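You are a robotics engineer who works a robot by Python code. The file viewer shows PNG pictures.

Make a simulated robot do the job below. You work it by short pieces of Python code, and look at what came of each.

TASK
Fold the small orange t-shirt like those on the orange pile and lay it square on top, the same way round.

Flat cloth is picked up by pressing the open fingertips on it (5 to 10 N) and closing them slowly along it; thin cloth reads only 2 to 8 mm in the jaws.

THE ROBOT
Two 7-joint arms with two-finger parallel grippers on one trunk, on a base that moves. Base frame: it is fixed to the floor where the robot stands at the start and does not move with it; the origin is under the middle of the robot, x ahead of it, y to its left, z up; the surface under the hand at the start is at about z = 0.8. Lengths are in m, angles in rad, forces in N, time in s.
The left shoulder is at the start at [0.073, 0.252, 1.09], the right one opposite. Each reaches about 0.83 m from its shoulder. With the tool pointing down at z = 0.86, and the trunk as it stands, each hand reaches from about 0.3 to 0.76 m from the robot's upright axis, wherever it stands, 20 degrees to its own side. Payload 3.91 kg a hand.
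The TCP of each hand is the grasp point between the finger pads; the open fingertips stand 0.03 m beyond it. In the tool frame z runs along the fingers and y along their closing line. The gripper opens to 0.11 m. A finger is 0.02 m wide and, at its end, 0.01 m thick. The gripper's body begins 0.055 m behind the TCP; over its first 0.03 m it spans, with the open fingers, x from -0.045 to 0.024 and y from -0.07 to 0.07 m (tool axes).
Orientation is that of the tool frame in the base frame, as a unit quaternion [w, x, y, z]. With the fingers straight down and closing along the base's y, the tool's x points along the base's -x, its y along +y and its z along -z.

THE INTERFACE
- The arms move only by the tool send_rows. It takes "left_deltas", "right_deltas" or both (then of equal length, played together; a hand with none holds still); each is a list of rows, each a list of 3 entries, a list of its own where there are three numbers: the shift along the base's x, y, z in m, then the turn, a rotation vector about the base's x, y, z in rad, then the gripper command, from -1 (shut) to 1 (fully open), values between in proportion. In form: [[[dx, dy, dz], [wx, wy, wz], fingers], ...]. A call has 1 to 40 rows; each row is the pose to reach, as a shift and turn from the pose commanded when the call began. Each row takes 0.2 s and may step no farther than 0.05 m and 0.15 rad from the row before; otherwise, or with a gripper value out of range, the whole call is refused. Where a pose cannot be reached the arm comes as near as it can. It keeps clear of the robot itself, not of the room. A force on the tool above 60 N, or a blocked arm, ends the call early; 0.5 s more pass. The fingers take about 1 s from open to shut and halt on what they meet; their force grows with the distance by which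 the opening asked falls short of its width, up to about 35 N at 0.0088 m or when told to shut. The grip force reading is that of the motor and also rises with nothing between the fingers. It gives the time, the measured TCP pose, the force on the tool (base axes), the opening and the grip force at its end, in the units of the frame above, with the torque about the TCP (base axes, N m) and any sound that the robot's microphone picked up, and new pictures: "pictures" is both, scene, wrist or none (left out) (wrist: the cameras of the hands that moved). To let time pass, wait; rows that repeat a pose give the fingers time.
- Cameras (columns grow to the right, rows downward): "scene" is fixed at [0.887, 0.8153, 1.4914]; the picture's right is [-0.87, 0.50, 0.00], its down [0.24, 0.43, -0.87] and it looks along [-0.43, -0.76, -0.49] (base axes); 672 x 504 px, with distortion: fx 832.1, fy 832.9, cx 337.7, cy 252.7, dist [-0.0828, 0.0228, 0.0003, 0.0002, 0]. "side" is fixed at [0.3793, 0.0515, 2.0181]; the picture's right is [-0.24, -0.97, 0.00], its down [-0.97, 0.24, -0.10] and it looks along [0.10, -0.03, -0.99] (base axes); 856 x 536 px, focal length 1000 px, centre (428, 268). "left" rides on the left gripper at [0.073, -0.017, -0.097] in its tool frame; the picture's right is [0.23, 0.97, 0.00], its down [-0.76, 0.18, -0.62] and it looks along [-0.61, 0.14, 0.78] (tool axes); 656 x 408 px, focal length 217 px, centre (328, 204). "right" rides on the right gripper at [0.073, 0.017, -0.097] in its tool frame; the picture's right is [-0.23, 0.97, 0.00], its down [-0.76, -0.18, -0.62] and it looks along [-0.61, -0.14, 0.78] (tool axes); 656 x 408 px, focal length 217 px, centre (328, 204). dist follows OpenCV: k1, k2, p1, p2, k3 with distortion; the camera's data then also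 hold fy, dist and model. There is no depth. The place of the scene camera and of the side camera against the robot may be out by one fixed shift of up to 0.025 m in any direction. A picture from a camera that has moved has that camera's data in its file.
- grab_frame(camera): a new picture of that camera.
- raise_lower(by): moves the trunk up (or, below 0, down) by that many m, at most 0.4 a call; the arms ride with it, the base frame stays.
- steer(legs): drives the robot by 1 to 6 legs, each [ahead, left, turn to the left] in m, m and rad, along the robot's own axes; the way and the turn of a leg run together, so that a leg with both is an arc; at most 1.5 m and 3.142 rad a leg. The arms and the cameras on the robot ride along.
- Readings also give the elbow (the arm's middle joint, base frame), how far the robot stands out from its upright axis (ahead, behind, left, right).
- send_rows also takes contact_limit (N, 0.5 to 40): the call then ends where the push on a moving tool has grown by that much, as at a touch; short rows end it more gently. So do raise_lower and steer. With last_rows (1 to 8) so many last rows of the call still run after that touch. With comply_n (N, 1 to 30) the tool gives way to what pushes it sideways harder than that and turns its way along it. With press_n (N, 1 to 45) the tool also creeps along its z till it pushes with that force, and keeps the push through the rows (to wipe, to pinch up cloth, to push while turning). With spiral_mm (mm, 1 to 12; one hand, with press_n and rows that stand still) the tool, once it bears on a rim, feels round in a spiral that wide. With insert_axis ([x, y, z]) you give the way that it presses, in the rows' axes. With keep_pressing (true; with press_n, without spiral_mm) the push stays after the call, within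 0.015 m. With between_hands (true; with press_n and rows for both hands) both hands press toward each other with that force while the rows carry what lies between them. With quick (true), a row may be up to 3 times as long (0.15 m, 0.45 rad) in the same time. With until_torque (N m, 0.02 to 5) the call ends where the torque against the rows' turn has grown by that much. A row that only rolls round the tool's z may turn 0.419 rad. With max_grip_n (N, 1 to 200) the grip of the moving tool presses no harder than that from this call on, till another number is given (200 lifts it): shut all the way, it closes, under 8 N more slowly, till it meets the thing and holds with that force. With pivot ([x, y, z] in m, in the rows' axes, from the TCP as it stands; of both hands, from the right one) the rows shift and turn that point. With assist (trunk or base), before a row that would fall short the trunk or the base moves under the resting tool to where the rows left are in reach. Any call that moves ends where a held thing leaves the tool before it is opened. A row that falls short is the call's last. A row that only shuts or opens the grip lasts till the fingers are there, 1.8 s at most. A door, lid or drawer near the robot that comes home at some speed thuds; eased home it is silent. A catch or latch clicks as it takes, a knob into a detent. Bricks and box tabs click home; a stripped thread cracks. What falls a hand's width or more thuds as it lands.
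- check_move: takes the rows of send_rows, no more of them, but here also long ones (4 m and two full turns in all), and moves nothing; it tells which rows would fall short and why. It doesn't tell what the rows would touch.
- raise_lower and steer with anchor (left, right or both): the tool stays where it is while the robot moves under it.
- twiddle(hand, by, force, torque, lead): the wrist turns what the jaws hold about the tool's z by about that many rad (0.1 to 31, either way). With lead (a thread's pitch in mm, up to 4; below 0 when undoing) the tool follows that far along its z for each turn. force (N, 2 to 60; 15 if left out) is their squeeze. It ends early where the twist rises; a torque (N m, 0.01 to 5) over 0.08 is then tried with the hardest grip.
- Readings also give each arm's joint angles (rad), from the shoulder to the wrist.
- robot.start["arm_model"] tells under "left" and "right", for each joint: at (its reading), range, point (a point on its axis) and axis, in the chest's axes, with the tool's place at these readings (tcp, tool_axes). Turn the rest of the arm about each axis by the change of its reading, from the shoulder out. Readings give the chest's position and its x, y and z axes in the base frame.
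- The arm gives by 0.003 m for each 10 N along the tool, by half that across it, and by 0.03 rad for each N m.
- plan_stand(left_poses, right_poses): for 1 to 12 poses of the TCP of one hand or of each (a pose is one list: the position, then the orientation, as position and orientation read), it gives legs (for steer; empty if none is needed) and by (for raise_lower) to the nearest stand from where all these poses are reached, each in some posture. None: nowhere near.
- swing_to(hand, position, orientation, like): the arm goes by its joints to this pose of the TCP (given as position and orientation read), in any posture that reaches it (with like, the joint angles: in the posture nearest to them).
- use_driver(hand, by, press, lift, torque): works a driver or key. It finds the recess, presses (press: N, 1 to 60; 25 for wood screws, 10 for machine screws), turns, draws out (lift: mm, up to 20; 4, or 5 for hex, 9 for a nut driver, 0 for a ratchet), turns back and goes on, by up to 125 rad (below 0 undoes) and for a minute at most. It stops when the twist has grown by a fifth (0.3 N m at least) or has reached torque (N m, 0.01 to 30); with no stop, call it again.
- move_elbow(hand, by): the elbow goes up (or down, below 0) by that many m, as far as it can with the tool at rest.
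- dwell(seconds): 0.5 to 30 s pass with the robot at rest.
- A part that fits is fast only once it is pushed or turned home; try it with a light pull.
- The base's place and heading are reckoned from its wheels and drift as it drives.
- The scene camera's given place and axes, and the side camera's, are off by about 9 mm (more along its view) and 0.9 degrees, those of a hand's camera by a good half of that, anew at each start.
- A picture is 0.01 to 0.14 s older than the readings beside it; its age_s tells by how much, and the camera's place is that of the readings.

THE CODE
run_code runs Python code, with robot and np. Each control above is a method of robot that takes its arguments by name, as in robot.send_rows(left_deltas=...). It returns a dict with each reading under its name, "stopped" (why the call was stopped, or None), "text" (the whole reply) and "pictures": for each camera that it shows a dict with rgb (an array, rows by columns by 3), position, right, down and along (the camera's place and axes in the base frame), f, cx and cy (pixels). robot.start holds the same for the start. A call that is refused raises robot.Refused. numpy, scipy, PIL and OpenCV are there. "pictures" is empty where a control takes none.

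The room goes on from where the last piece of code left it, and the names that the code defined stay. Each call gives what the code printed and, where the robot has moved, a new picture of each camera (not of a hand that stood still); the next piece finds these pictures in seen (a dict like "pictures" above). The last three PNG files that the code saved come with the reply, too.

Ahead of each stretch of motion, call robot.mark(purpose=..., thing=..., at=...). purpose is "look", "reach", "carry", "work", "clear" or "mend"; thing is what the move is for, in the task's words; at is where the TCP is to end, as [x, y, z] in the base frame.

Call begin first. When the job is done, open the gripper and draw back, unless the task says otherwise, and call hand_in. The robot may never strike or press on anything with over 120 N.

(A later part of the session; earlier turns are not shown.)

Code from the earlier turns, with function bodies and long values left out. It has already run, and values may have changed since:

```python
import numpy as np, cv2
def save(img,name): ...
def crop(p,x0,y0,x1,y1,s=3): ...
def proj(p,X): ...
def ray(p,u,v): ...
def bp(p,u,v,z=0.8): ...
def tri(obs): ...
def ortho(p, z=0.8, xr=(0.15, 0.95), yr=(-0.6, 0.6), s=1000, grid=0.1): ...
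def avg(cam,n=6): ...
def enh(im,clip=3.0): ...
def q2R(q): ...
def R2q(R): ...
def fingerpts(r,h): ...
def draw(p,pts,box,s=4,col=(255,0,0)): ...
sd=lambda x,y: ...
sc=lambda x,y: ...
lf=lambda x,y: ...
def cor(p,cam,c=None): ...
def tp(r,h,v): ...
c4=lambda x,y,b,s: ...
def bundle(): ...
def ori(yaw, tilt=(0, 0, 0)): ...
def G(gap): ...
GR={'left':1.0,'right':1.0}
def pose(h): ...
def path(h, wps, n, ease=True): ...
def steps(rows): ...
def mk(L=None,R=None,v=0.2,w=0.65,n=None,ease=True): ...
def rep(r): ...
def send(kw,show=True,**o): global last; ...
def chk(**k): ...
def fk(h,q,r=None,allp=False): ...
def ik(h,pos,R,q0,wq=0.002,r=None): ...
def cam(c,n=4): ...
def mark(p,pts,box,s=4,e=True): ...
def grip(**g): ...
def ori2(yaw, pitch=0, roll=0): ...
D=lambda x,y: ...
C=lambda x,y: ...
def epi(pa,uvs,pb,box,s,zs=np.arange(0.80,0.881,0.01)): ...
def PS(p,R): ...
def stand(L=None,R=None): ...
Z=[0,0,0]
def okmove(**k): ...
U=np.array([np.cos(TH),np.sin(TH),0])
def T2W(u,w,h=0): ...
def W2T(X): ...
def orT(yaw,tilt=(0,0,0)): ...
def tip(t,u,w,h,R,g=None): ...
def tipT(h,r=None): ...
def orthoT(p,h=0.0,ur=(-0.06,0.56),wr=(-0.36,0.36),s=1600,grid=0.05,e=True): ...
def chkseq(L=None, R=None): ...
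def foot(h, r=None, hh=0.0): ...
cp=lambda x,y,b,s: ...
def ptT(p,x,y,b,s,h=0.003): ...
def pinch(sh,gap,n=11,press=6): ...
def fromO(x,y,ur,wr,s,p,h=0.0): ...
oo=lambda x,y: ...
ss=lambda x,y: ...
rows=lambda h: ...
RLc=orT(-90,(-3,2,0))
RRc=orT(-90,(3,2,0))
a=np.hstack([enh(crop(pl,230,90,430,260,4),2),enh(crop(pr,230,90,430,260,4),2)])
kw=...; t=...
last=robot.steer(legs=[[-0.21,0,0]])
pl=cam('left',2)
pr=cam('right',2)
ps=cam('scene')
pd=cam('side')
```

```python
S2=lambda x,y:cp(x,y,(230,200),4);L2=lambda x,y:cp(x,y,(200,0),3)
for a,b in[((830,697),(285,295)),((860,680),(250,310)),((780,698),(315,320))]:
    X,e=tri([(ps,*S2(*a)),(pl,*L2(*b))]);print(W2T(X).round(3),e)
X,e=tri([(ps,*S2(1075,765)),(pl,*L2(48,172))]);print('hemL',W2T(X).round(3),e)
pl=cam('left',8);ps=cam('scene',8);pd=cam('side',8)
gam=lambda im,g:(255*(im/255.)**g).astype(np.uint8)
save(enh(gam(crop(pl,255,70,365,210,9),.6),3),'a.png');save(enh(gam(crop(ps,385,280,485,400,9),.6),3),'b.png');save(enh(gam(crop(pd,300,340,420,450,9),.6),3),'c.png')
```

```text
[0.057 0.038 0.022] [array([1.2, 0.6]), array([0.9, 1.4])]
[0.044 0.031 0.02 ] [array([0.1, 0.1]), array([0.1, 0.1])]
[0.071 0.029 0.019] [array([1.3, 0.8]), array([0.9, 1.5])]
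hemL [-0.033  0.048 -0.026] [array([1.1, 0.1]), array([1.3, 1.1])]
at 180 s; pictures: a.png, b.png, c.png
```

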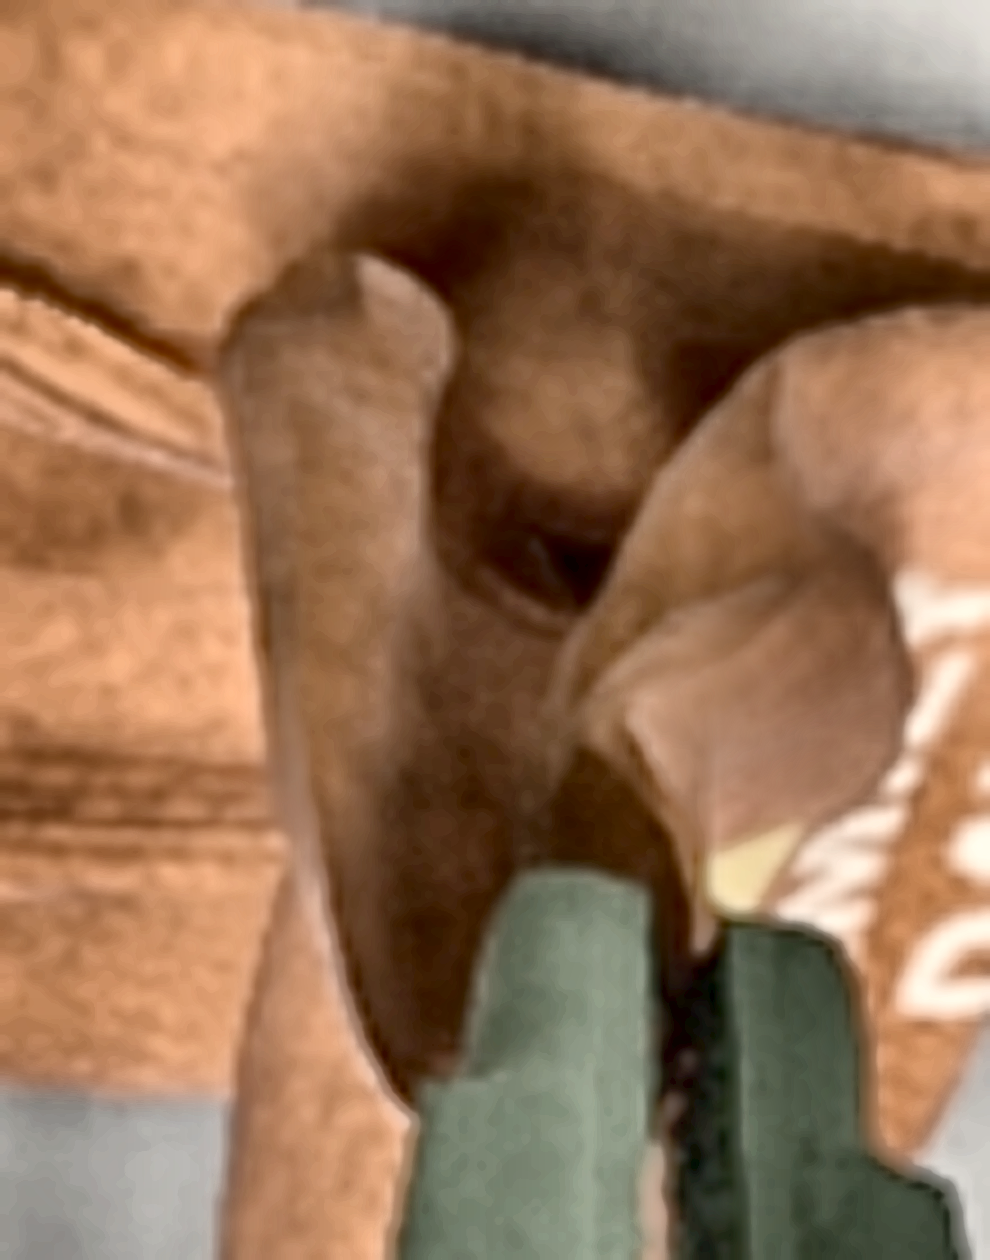

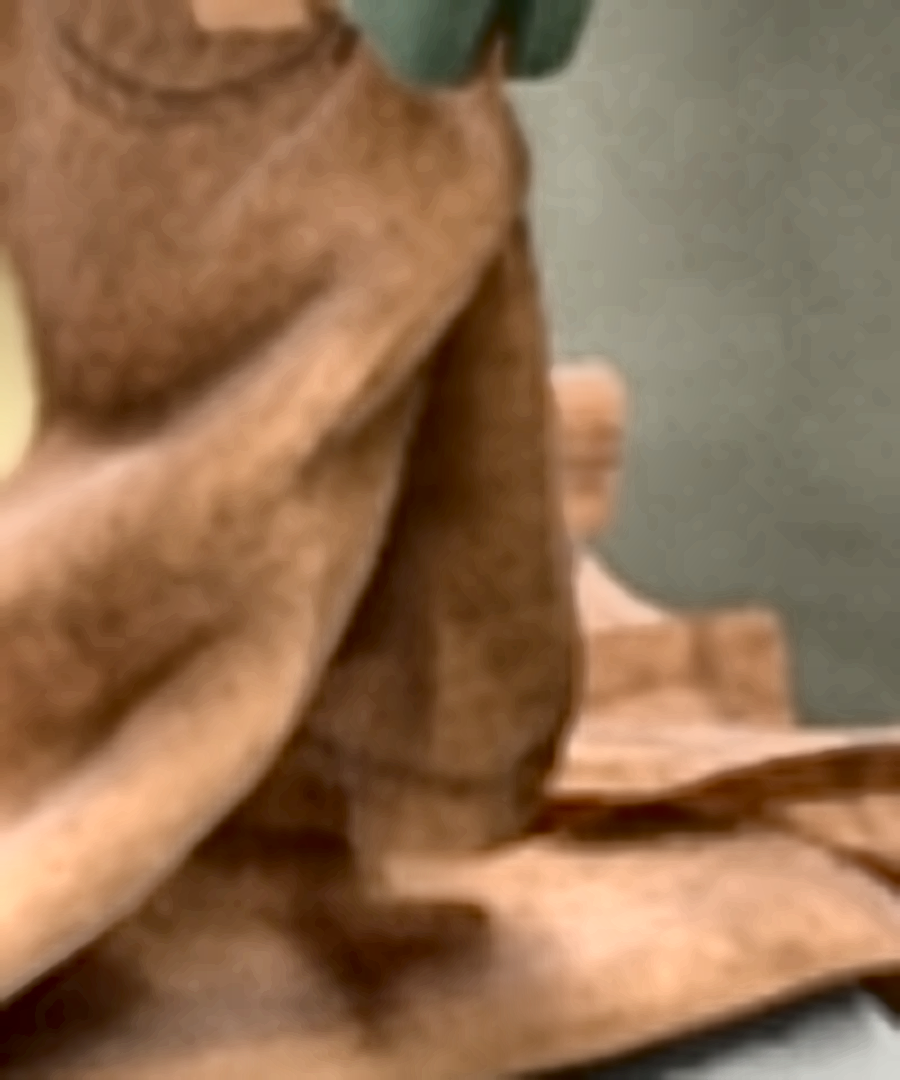

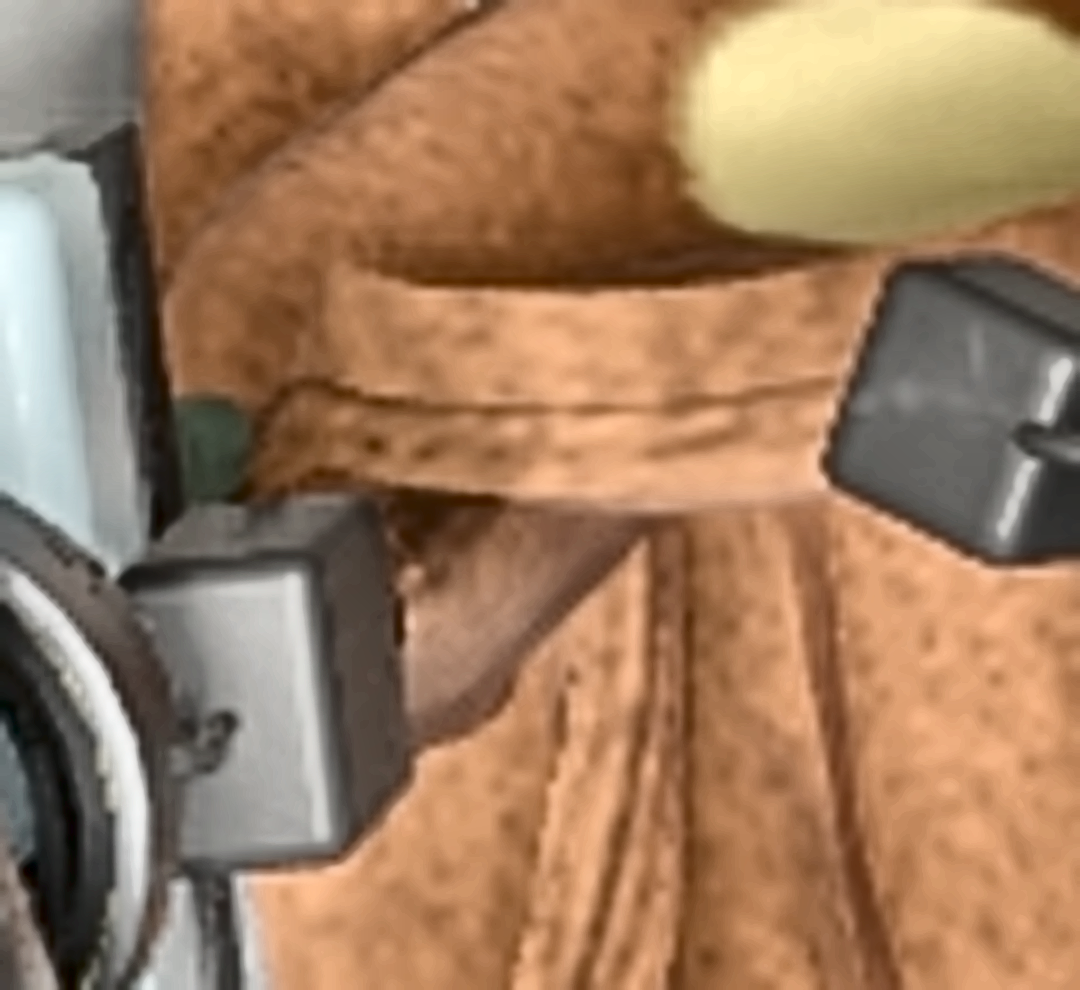

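```python
t,kw=okmove(L=[tip(0.65,0.098,-0.008,0.173,orT(-90,(-20,-12,0))),tip(1,0.092,-0.016,0.15,orT(-90,(-22,-14,0)))],
            R=[tip(0.65,0.092,-0.122,0.176,orT(-90,(15,-12,0))),tip(1,0.08,-0.124,0.162,orT(-90,(16,-14,0)))],v=0.06)
print(t)
if 'every row' in t: r=send(kw)
pl=cam('left');pr=cam('right');ps=cam('scene');pd=cam('side')
save(np.hstack([enh(gam(crop(pl,200,0,500,260,3),.7),2),enh(crop(pr,180,0,480,260,3),2)]),'a.png');save(enh(gam(crop(ps,270,200,530,450,4),.7),2),'b.png')
save(orthoT(pd,ur=(-0.06,0.24),wr=(-0.2,0.12),s=2800,grid=0.02),'c.png')
```

```text
every row is in reach
t 182.8 stopped None
left [0.3896 0.1037 0.9767] F [-0.1, 0.3, 0.3] gap 0.0043 gf 21.9 q [2.044, 0.394, -1.319, 1.798, 1.401, -1.384, -0.188]
right [ 0.3608 -0.0205  0.9902] F [0.1, 0.0, 0.1] gap 0.003 gf 6.4 q [2.286, 0.77, -1.546, 1.988, -1.524, 1.316, -0.326]
["left joints allow a turn about the tool's z of: [2.793, -3.491]", "right joints allow a turn about the tool's z of: [3.316, -2.618]"]
at 183 s; pictures: scene, right, left, side, a.png, b.png, c.png
```

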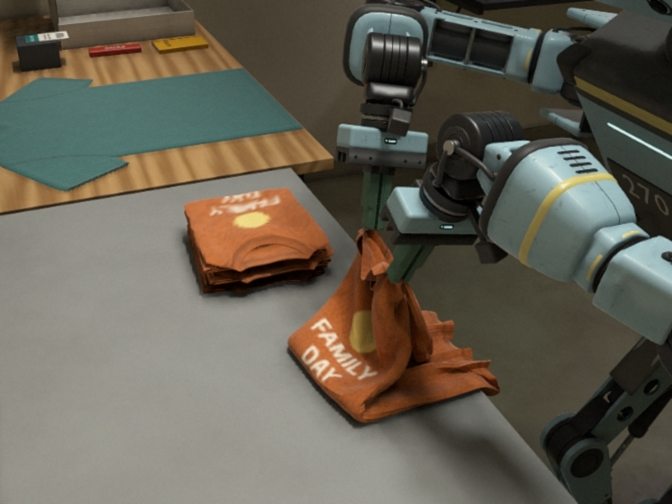

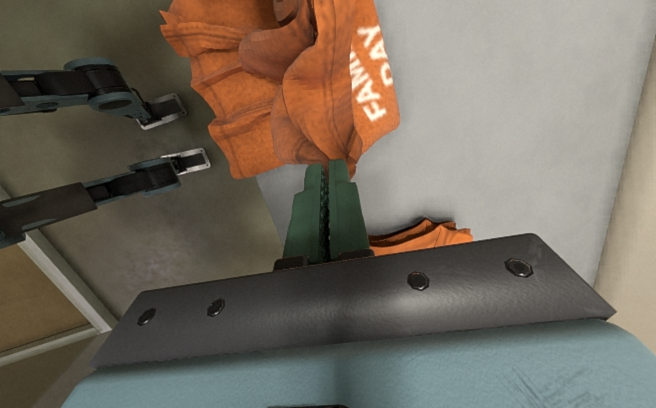

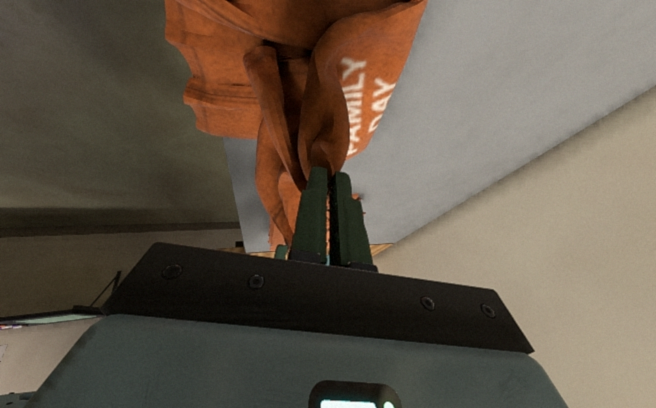

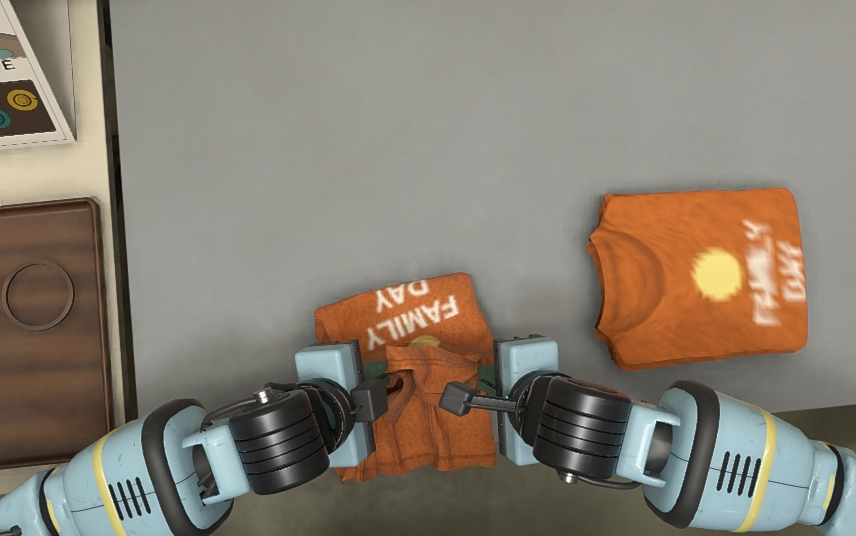

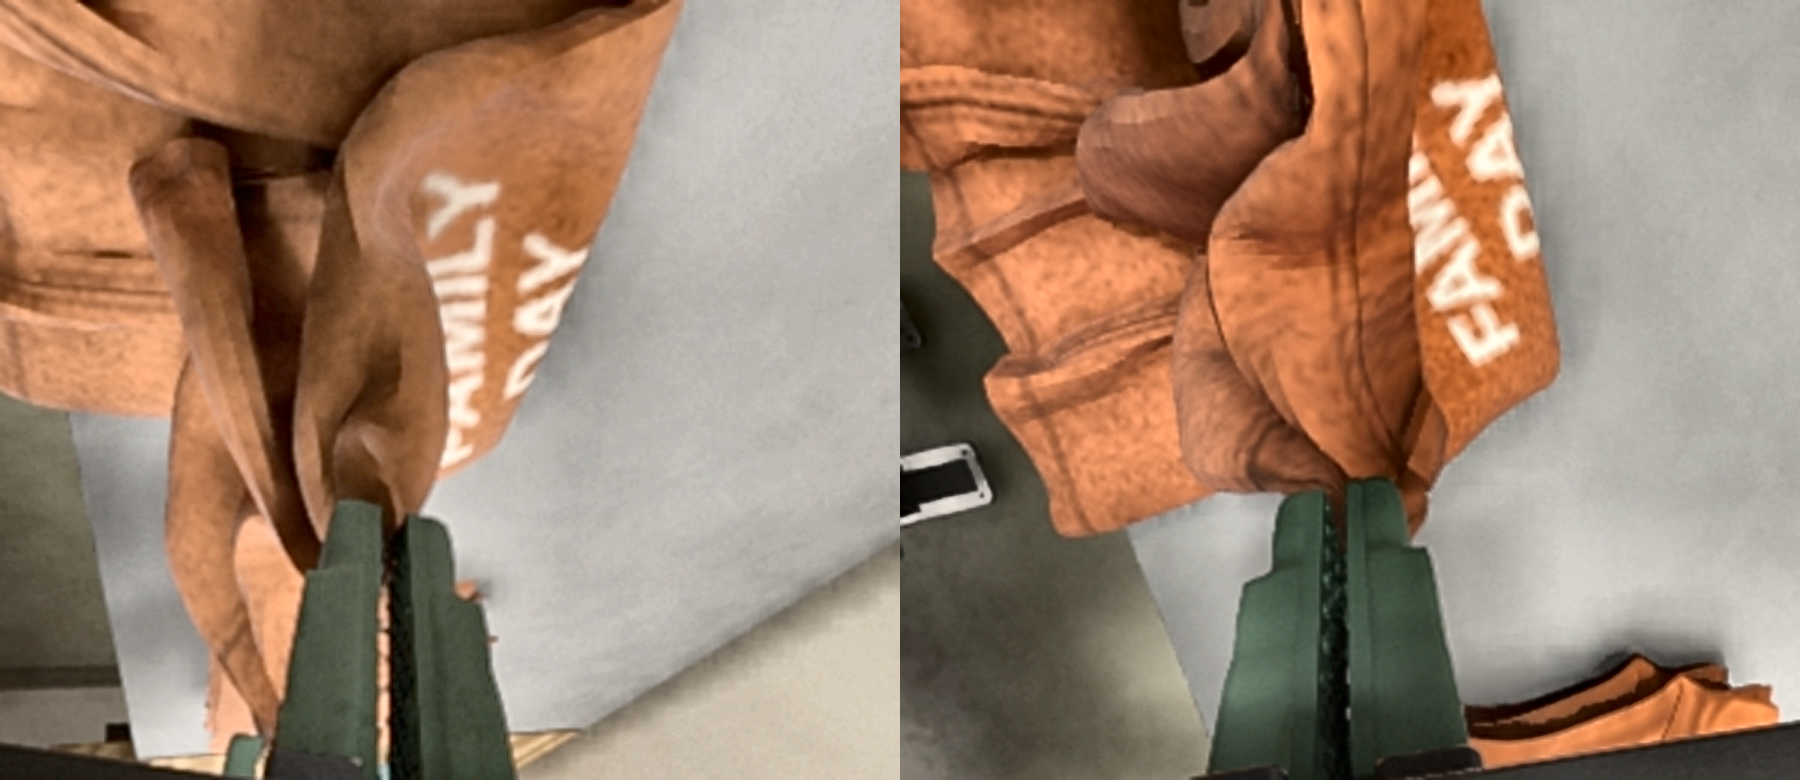

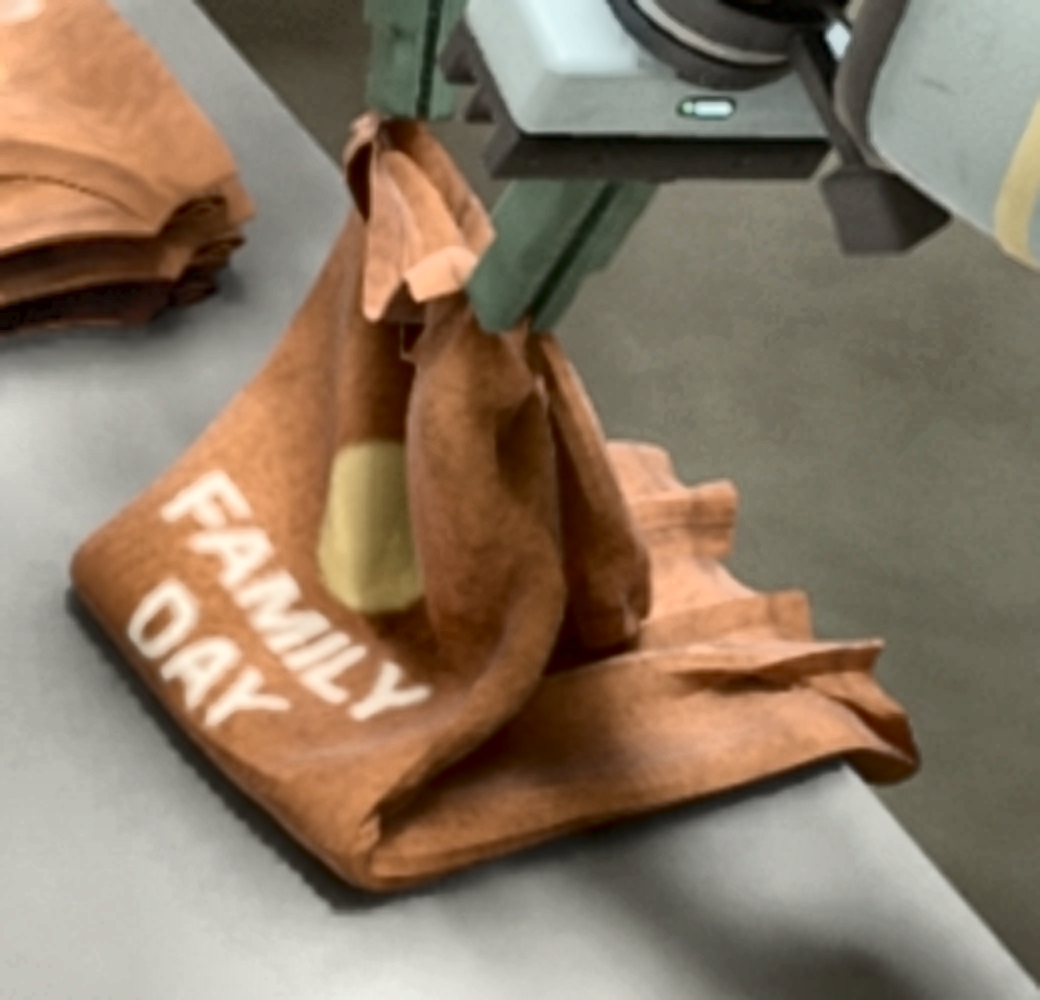

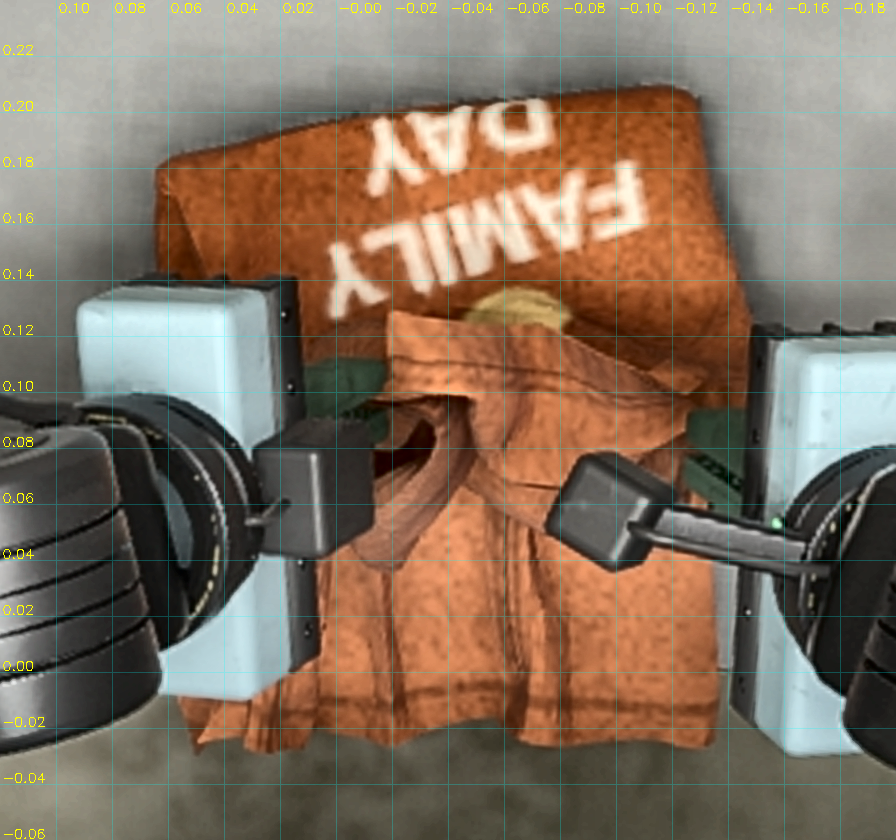

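```python
t,kw=okmove(L=[tip(0.3,0.078,0.028,0.13,orT(-90,(-14,-20,0))),tip(0.55,0.048,0.05,0.10,orT(-90,(-10,-28,0))),tip(0.8,0.013,0.047,0.06,orT(-90,(-8,-37,0))),tip(1,0.0,0.043,0.028,orT(-90,(-8,-45,0)))],
            R=[tip(0.3,0.072,-0.115,0.138,orT(-90,(12,-20,0))),tip(0.55,0.045,-0.106,0.104,orT(-90,(10,-28,0))),tip(0.8,0.008,-0.109,0.062,orT(-90,(8,-37,0))),tip(1,-0.006,-0.112,0.028,orT(-90,(8,-45,0)))],v=0.08)
print(t)
if 'every row' in t: r=send(kw)
pl=cam('left');pr=cam('right');ps=cam('scene');pd=cam('side')
save(np.hstack([enh(gam(crop(pl,220,20,520,280,3),.7),2),enh(crop(pr,220,0,520,260,3),2)]),'a.png');save(enh(gam(crop(ps,270,250,550,450,4),.7),2),'b.png')
save(orthoT(pd,h=0.015,ur=(-0.08,0.24),wr=(-0.2,0.12),s=2800,grid=0.02),'c.png')
```

```text
right hand would fall short: row 18, 19, 20 (row 18: joint 4 at its end (1 is at the shoulder); short by 0.009 m and 0.035 rad; the last pose is in reach with the trunk moved by 0.05 m; with assist the robot looks for a place from which the rows are in reach)
at 183 s; pictures: scene, side, a.png, b.png, c.png
```

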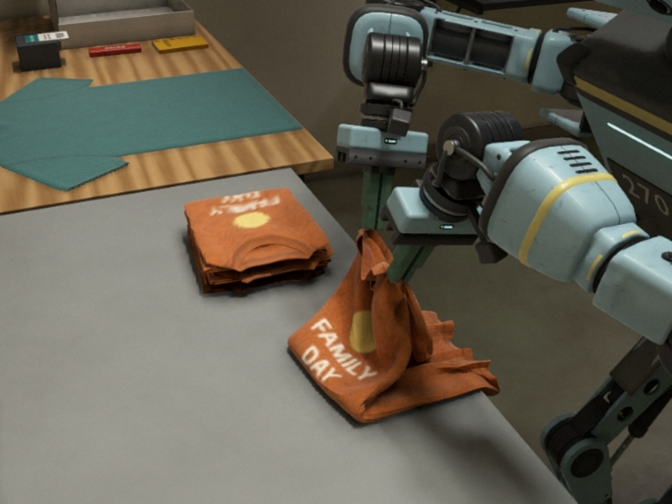

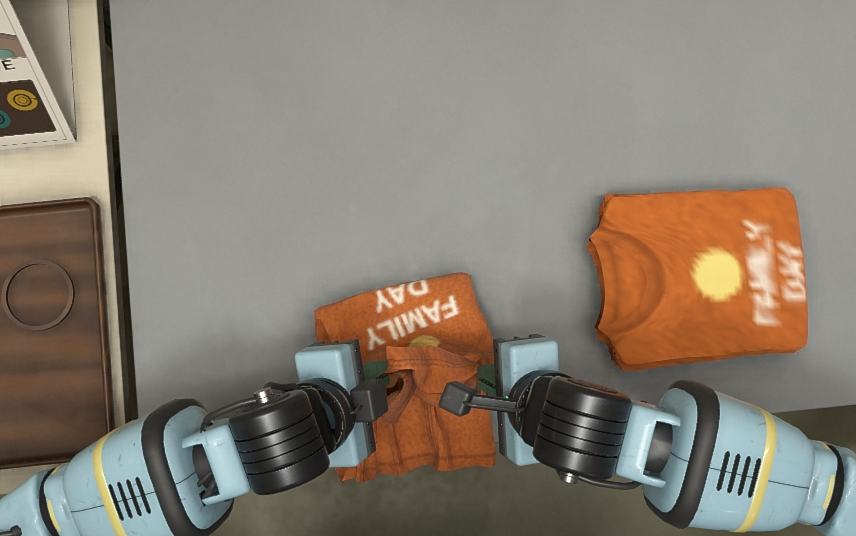

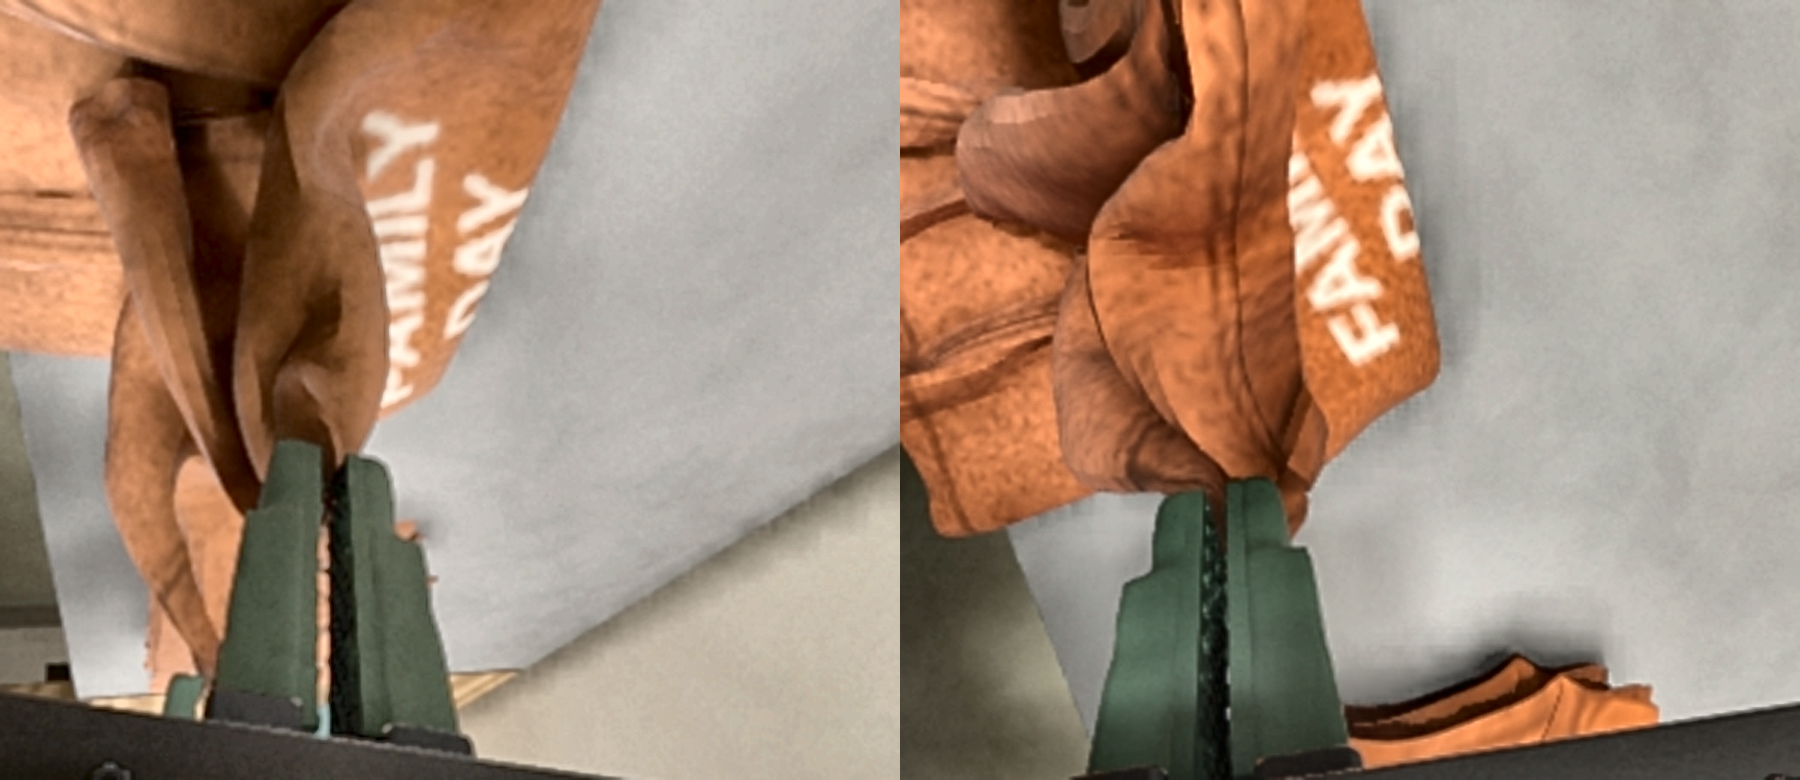

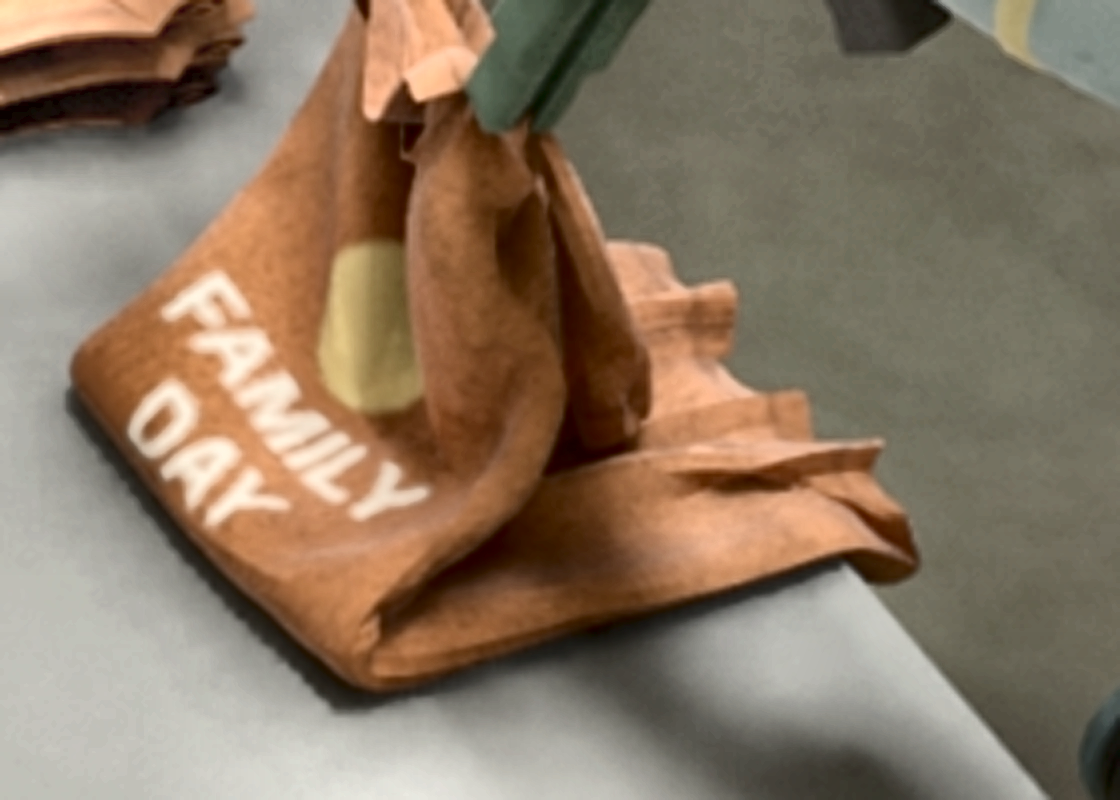

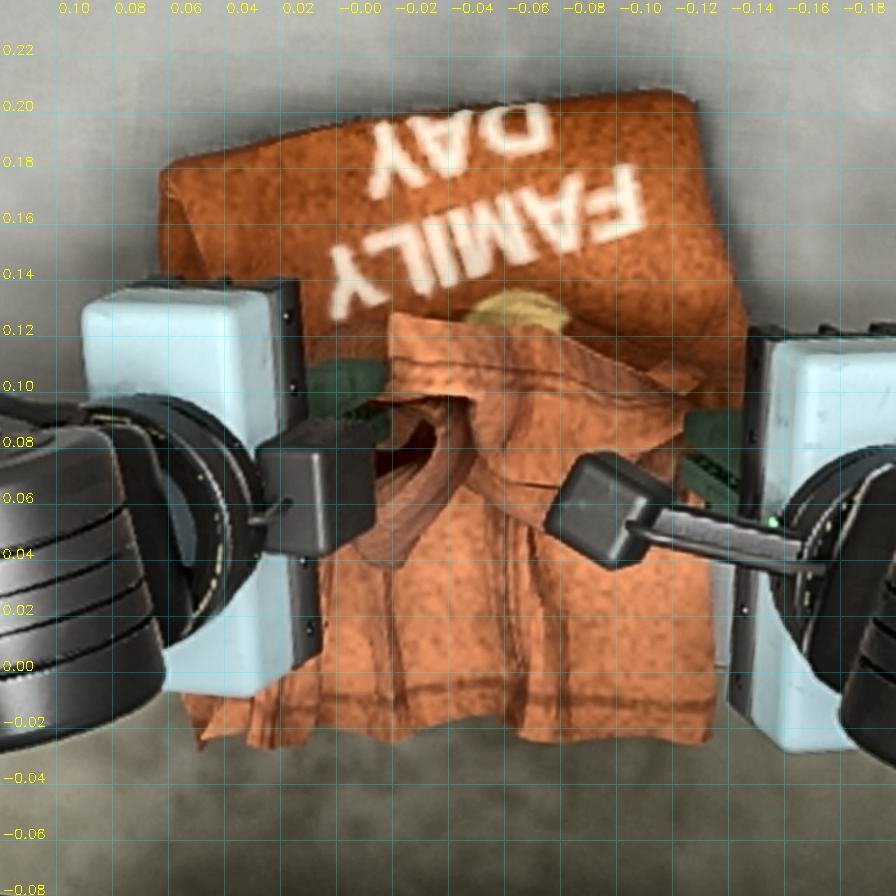

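```python
t,kw=okmove(L=[tip(0.3,0.078,0.028,0.13,orT(-90,(-14,-18,0))),tip(0.55,0.048,0.05,0.10,orT(-90,(-9,-23,0))),tip(0.8,0.013,0.047,0.06,orT(-90,(-6,-28,0))),tip(1,0.0,0.043,0.028,orT(-90,(-5,-32,0)))],
            R=[tip(0.3,0.072,-0.115,0.138,orT(-90,(12,-18,0))),tip(0.55,0.045,-0.106,0.104,orT(-90,(8,-23,0))),tip(0.8,0.008,-0.109,0.062,orT(-90,(5,-28,0))),tip(1,-0.006,-0.112,0.028,orT(-90,(4,-32,0)))],v=0.08)
print(t)
if 'every row' in t: r=send(kw)
def look3(ur=(-0.08,0.24),wr=(-0.2,0.12),h=0.015,sb=(270,250,550,450)):
    global pl,pr,ps,pd
    pl=cam('left');pr=cam('right');ps=cam('scene');pd=cam('side')
    save(np.hstack([enh(gam(crop(pl,220,20,520,280,3),.7),2),enh(gam(crop(pr,220,0,520,260,3),.8),2)]),'a.png');save(enh(gam(crop(ps,*sb,4),.7),2),'b.png')
    save(orthoT(pd,h=h,ur=ur,wr=wr,s=2800,grid=0.02),'c.png')
look3()
```

```text
every row is in reach
t 187.4 stopped None
left [0.2958 0.1676 0.8534] F [0.4, -0.5, 0.4] gap 0.0043 gf 22.0 q [1.946, 0.422, -1.698, 2.3, 0.777, -1.616, 0.318]
right [0.2695 0.0096 0.8536] F [0.3, 0.3, 0.1] gap 0.003 gf 7.1 q [2.114, 0.627, -1.881, 2.442, -2.363, 1.478, 0.36]
["left joints allow a turn about the tool's z of: [4.014, -3.316]", "right joints allow a turn about the tool's z of: [3.316, -4.014]"]
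at 191 s; pictures: scene, right, left, side, a.png, b.png, c.png
```

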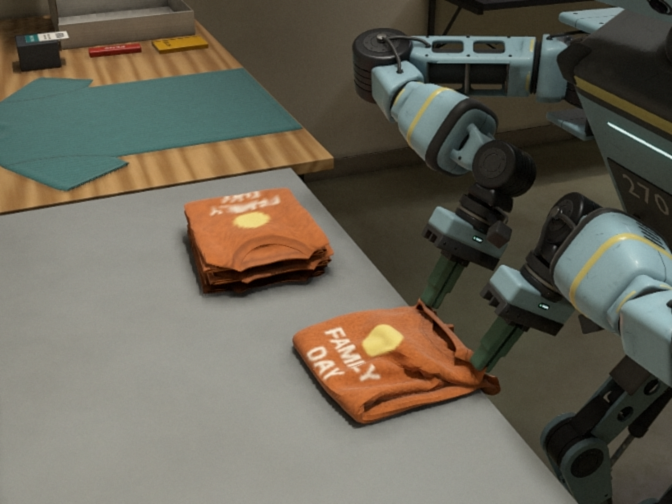

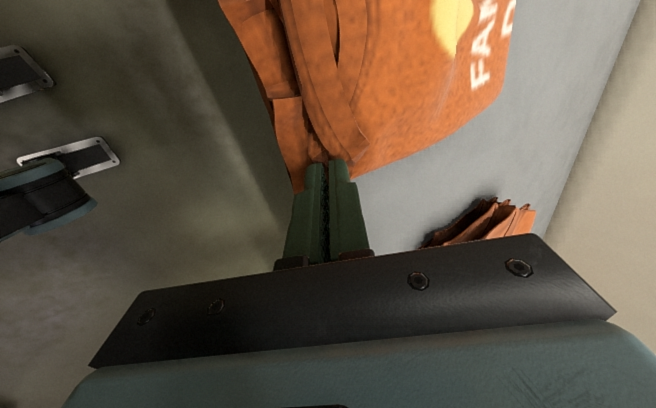

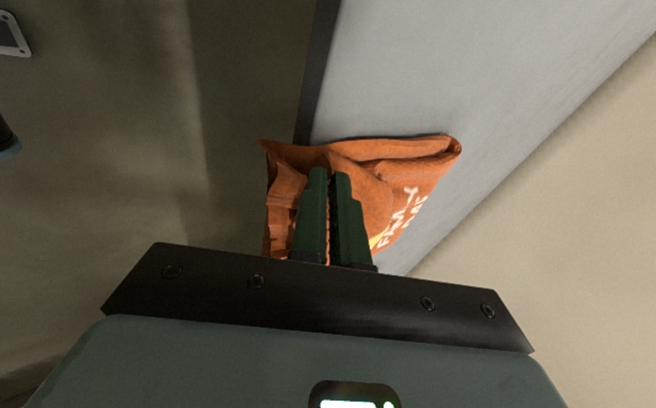

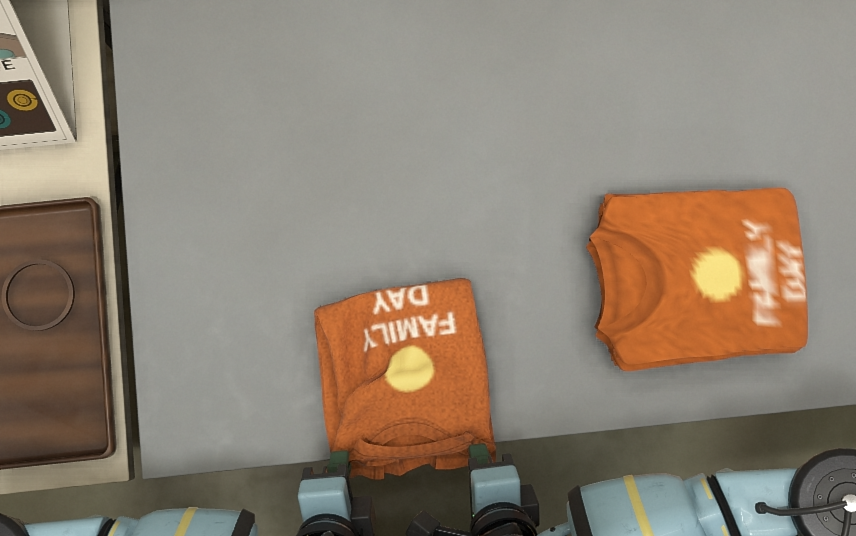

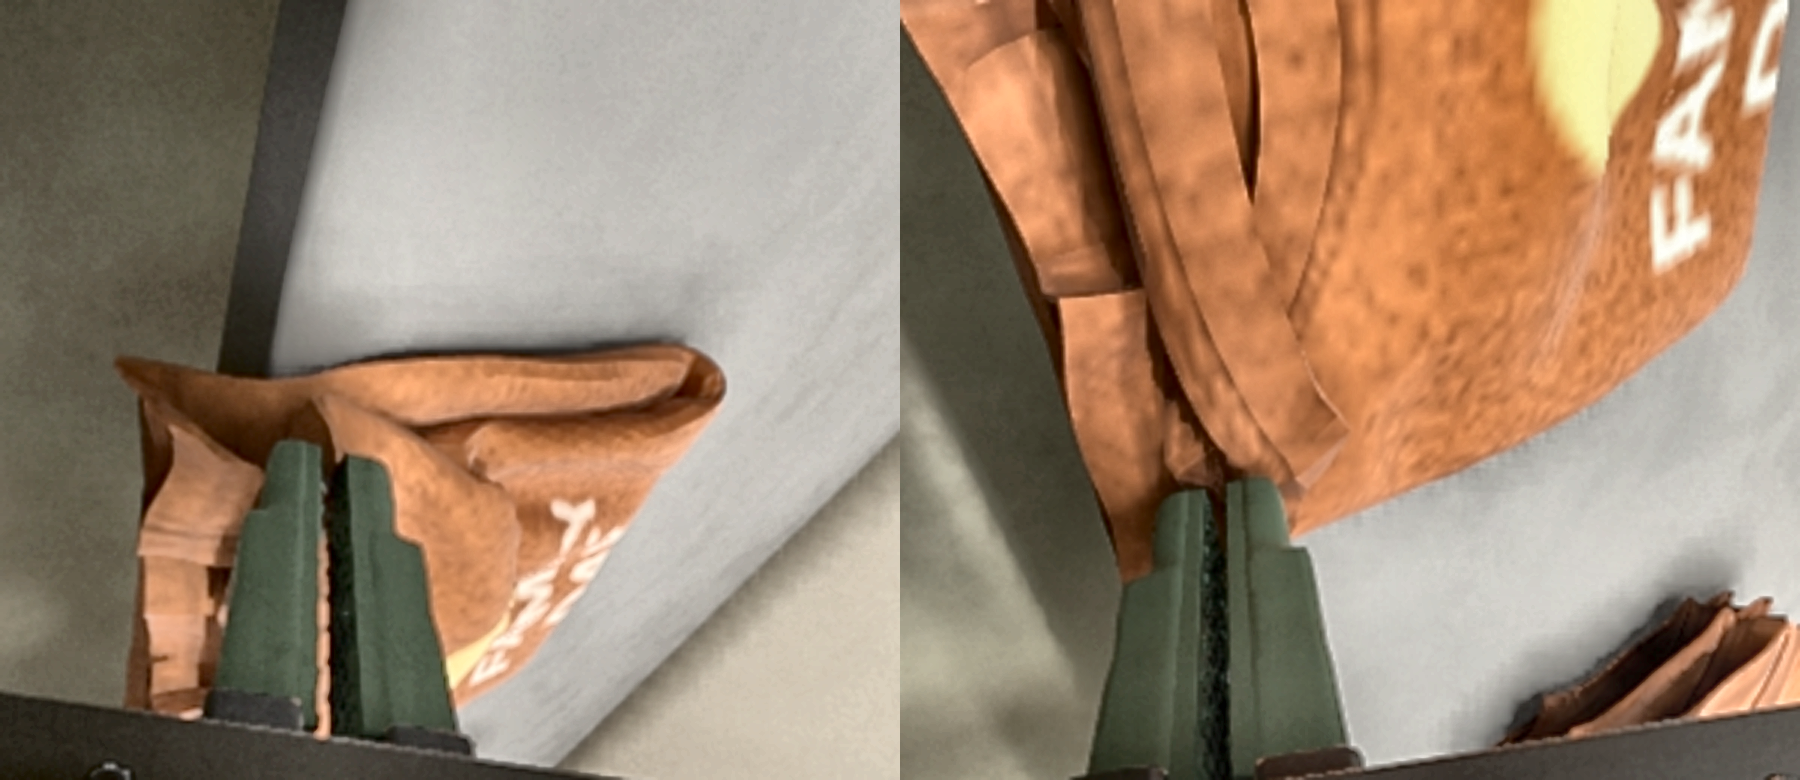

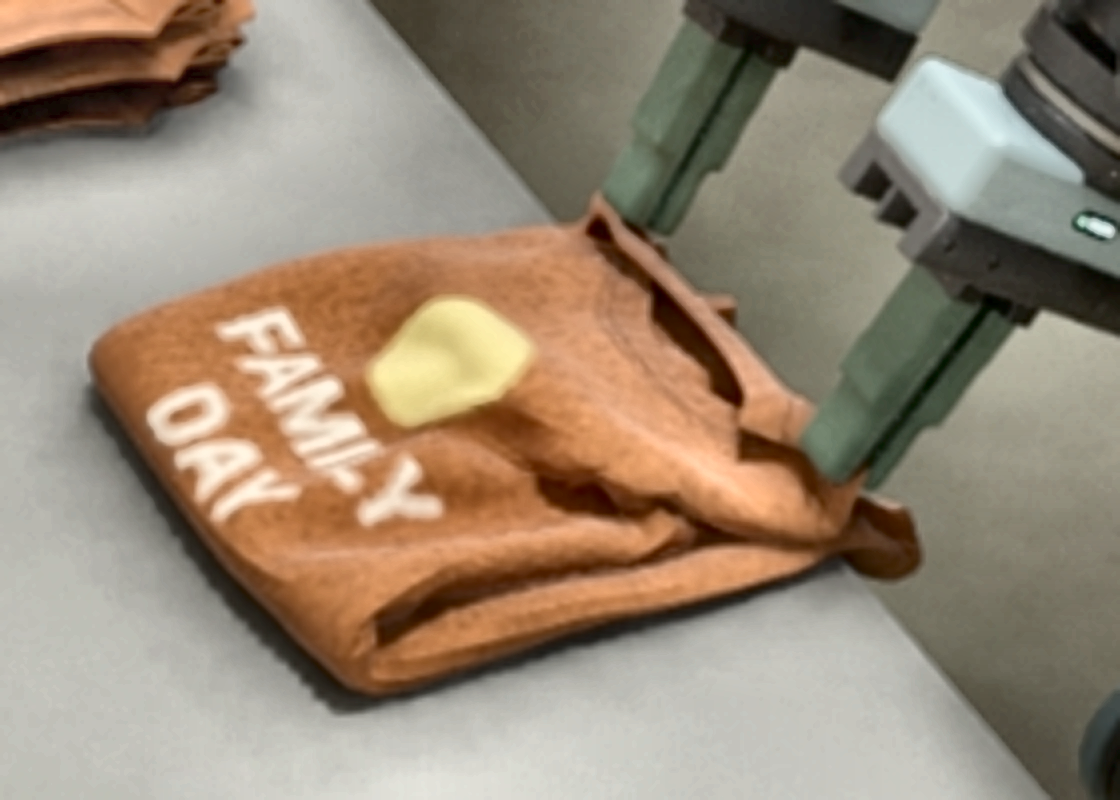

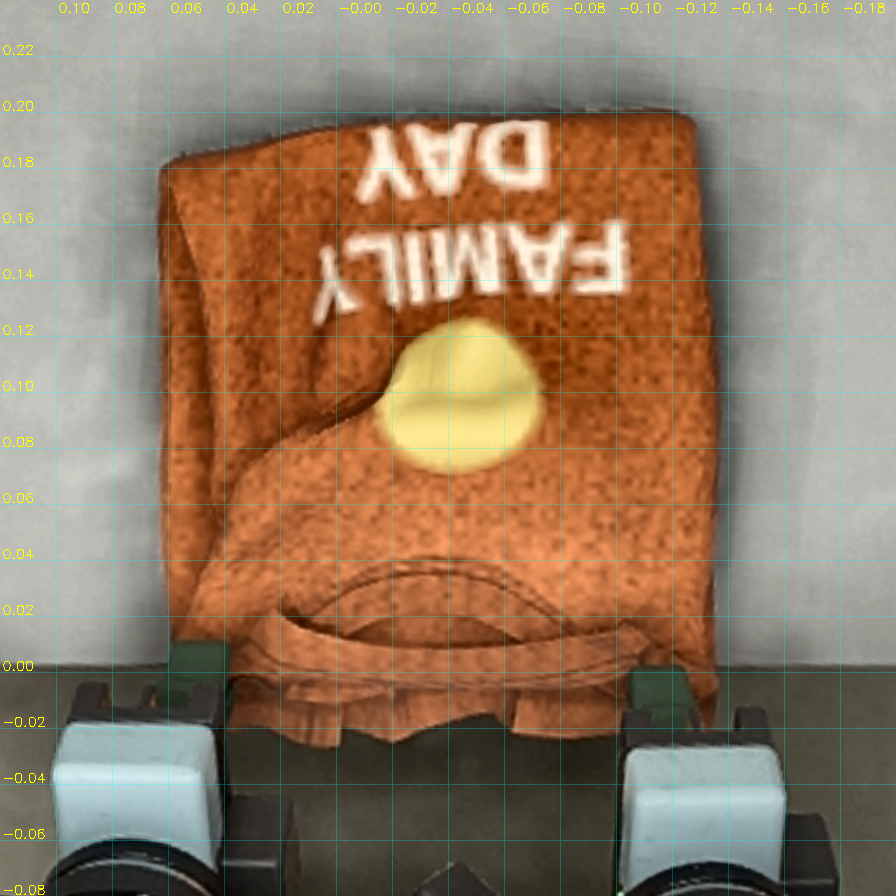

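```python
X,e=tri([(ps,*cp(450,360,(270,250),4)),(pd,*proj(pd,T2W(0.099,-0.043,0.015)))]);print(W2T(X),e)
RLe=orT(-90,(-5,-32,0));RRe=orT(-90,(4,-30,0))
kw=mk(L=[tip(0.3,-0.008,0.048,0.024,RLe,-1.0),tip(0.65,-0.014,0.048,0.024,RLe,G(.026)),tip(1,-0.05,0.048,0.022,orT(-90,(-5,-24,0)),G(.035))],
      R=[tip(0.3,-0.012,-0.111,0.024,RRe,-1.0),tip(0.65,-0.018,-0.111,0.024,orT(-90,(4,-28,0)),G(.026)),tip(1,-0.052,-0.111,0.022,orT(-90,(2,-20,0)),G(.035))],n=12,ease=False)
t=robot.check_move(**kw)['text'];print(t)
if 'every row' in t:
    robot.mark(purpose='clear',thing='small orange t-shirt (shoulders)',at=T2W(-0.062,0.05,0.05).round(3).tolist())
    r=send(kw)
look3()
```

```text
[ 0.0994023  -0.04349631  0.03404746] [array([0.6, 0. ]), array([ 0.2, -0.6])]
every row is in reach
t 194.1 stopped None
left [0.2514 0.1782 0.8493] F [0.5, 0.1, 0.3] gap 0.036 gf 0.1 q [1.911, 0.422, -1.658, 2.375, 0.906, -1.658, 0.358]
right [0.2286 0.0172 0.8493] F [0.0, 0.0, -0.2] gap 0.036 gf 0.0 q [2.105, 0.599, -1.822, 2.459, -2.115, 1.501, 0.351]
["left joints allow a turn about the tool's z of: [4.014, -2.967]", "right joints allow a turn about the tool's z of: [2.967, -3.84]"]
at 194 s; pictures: scene, right, left, side, a.png, b.png, c.png
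```

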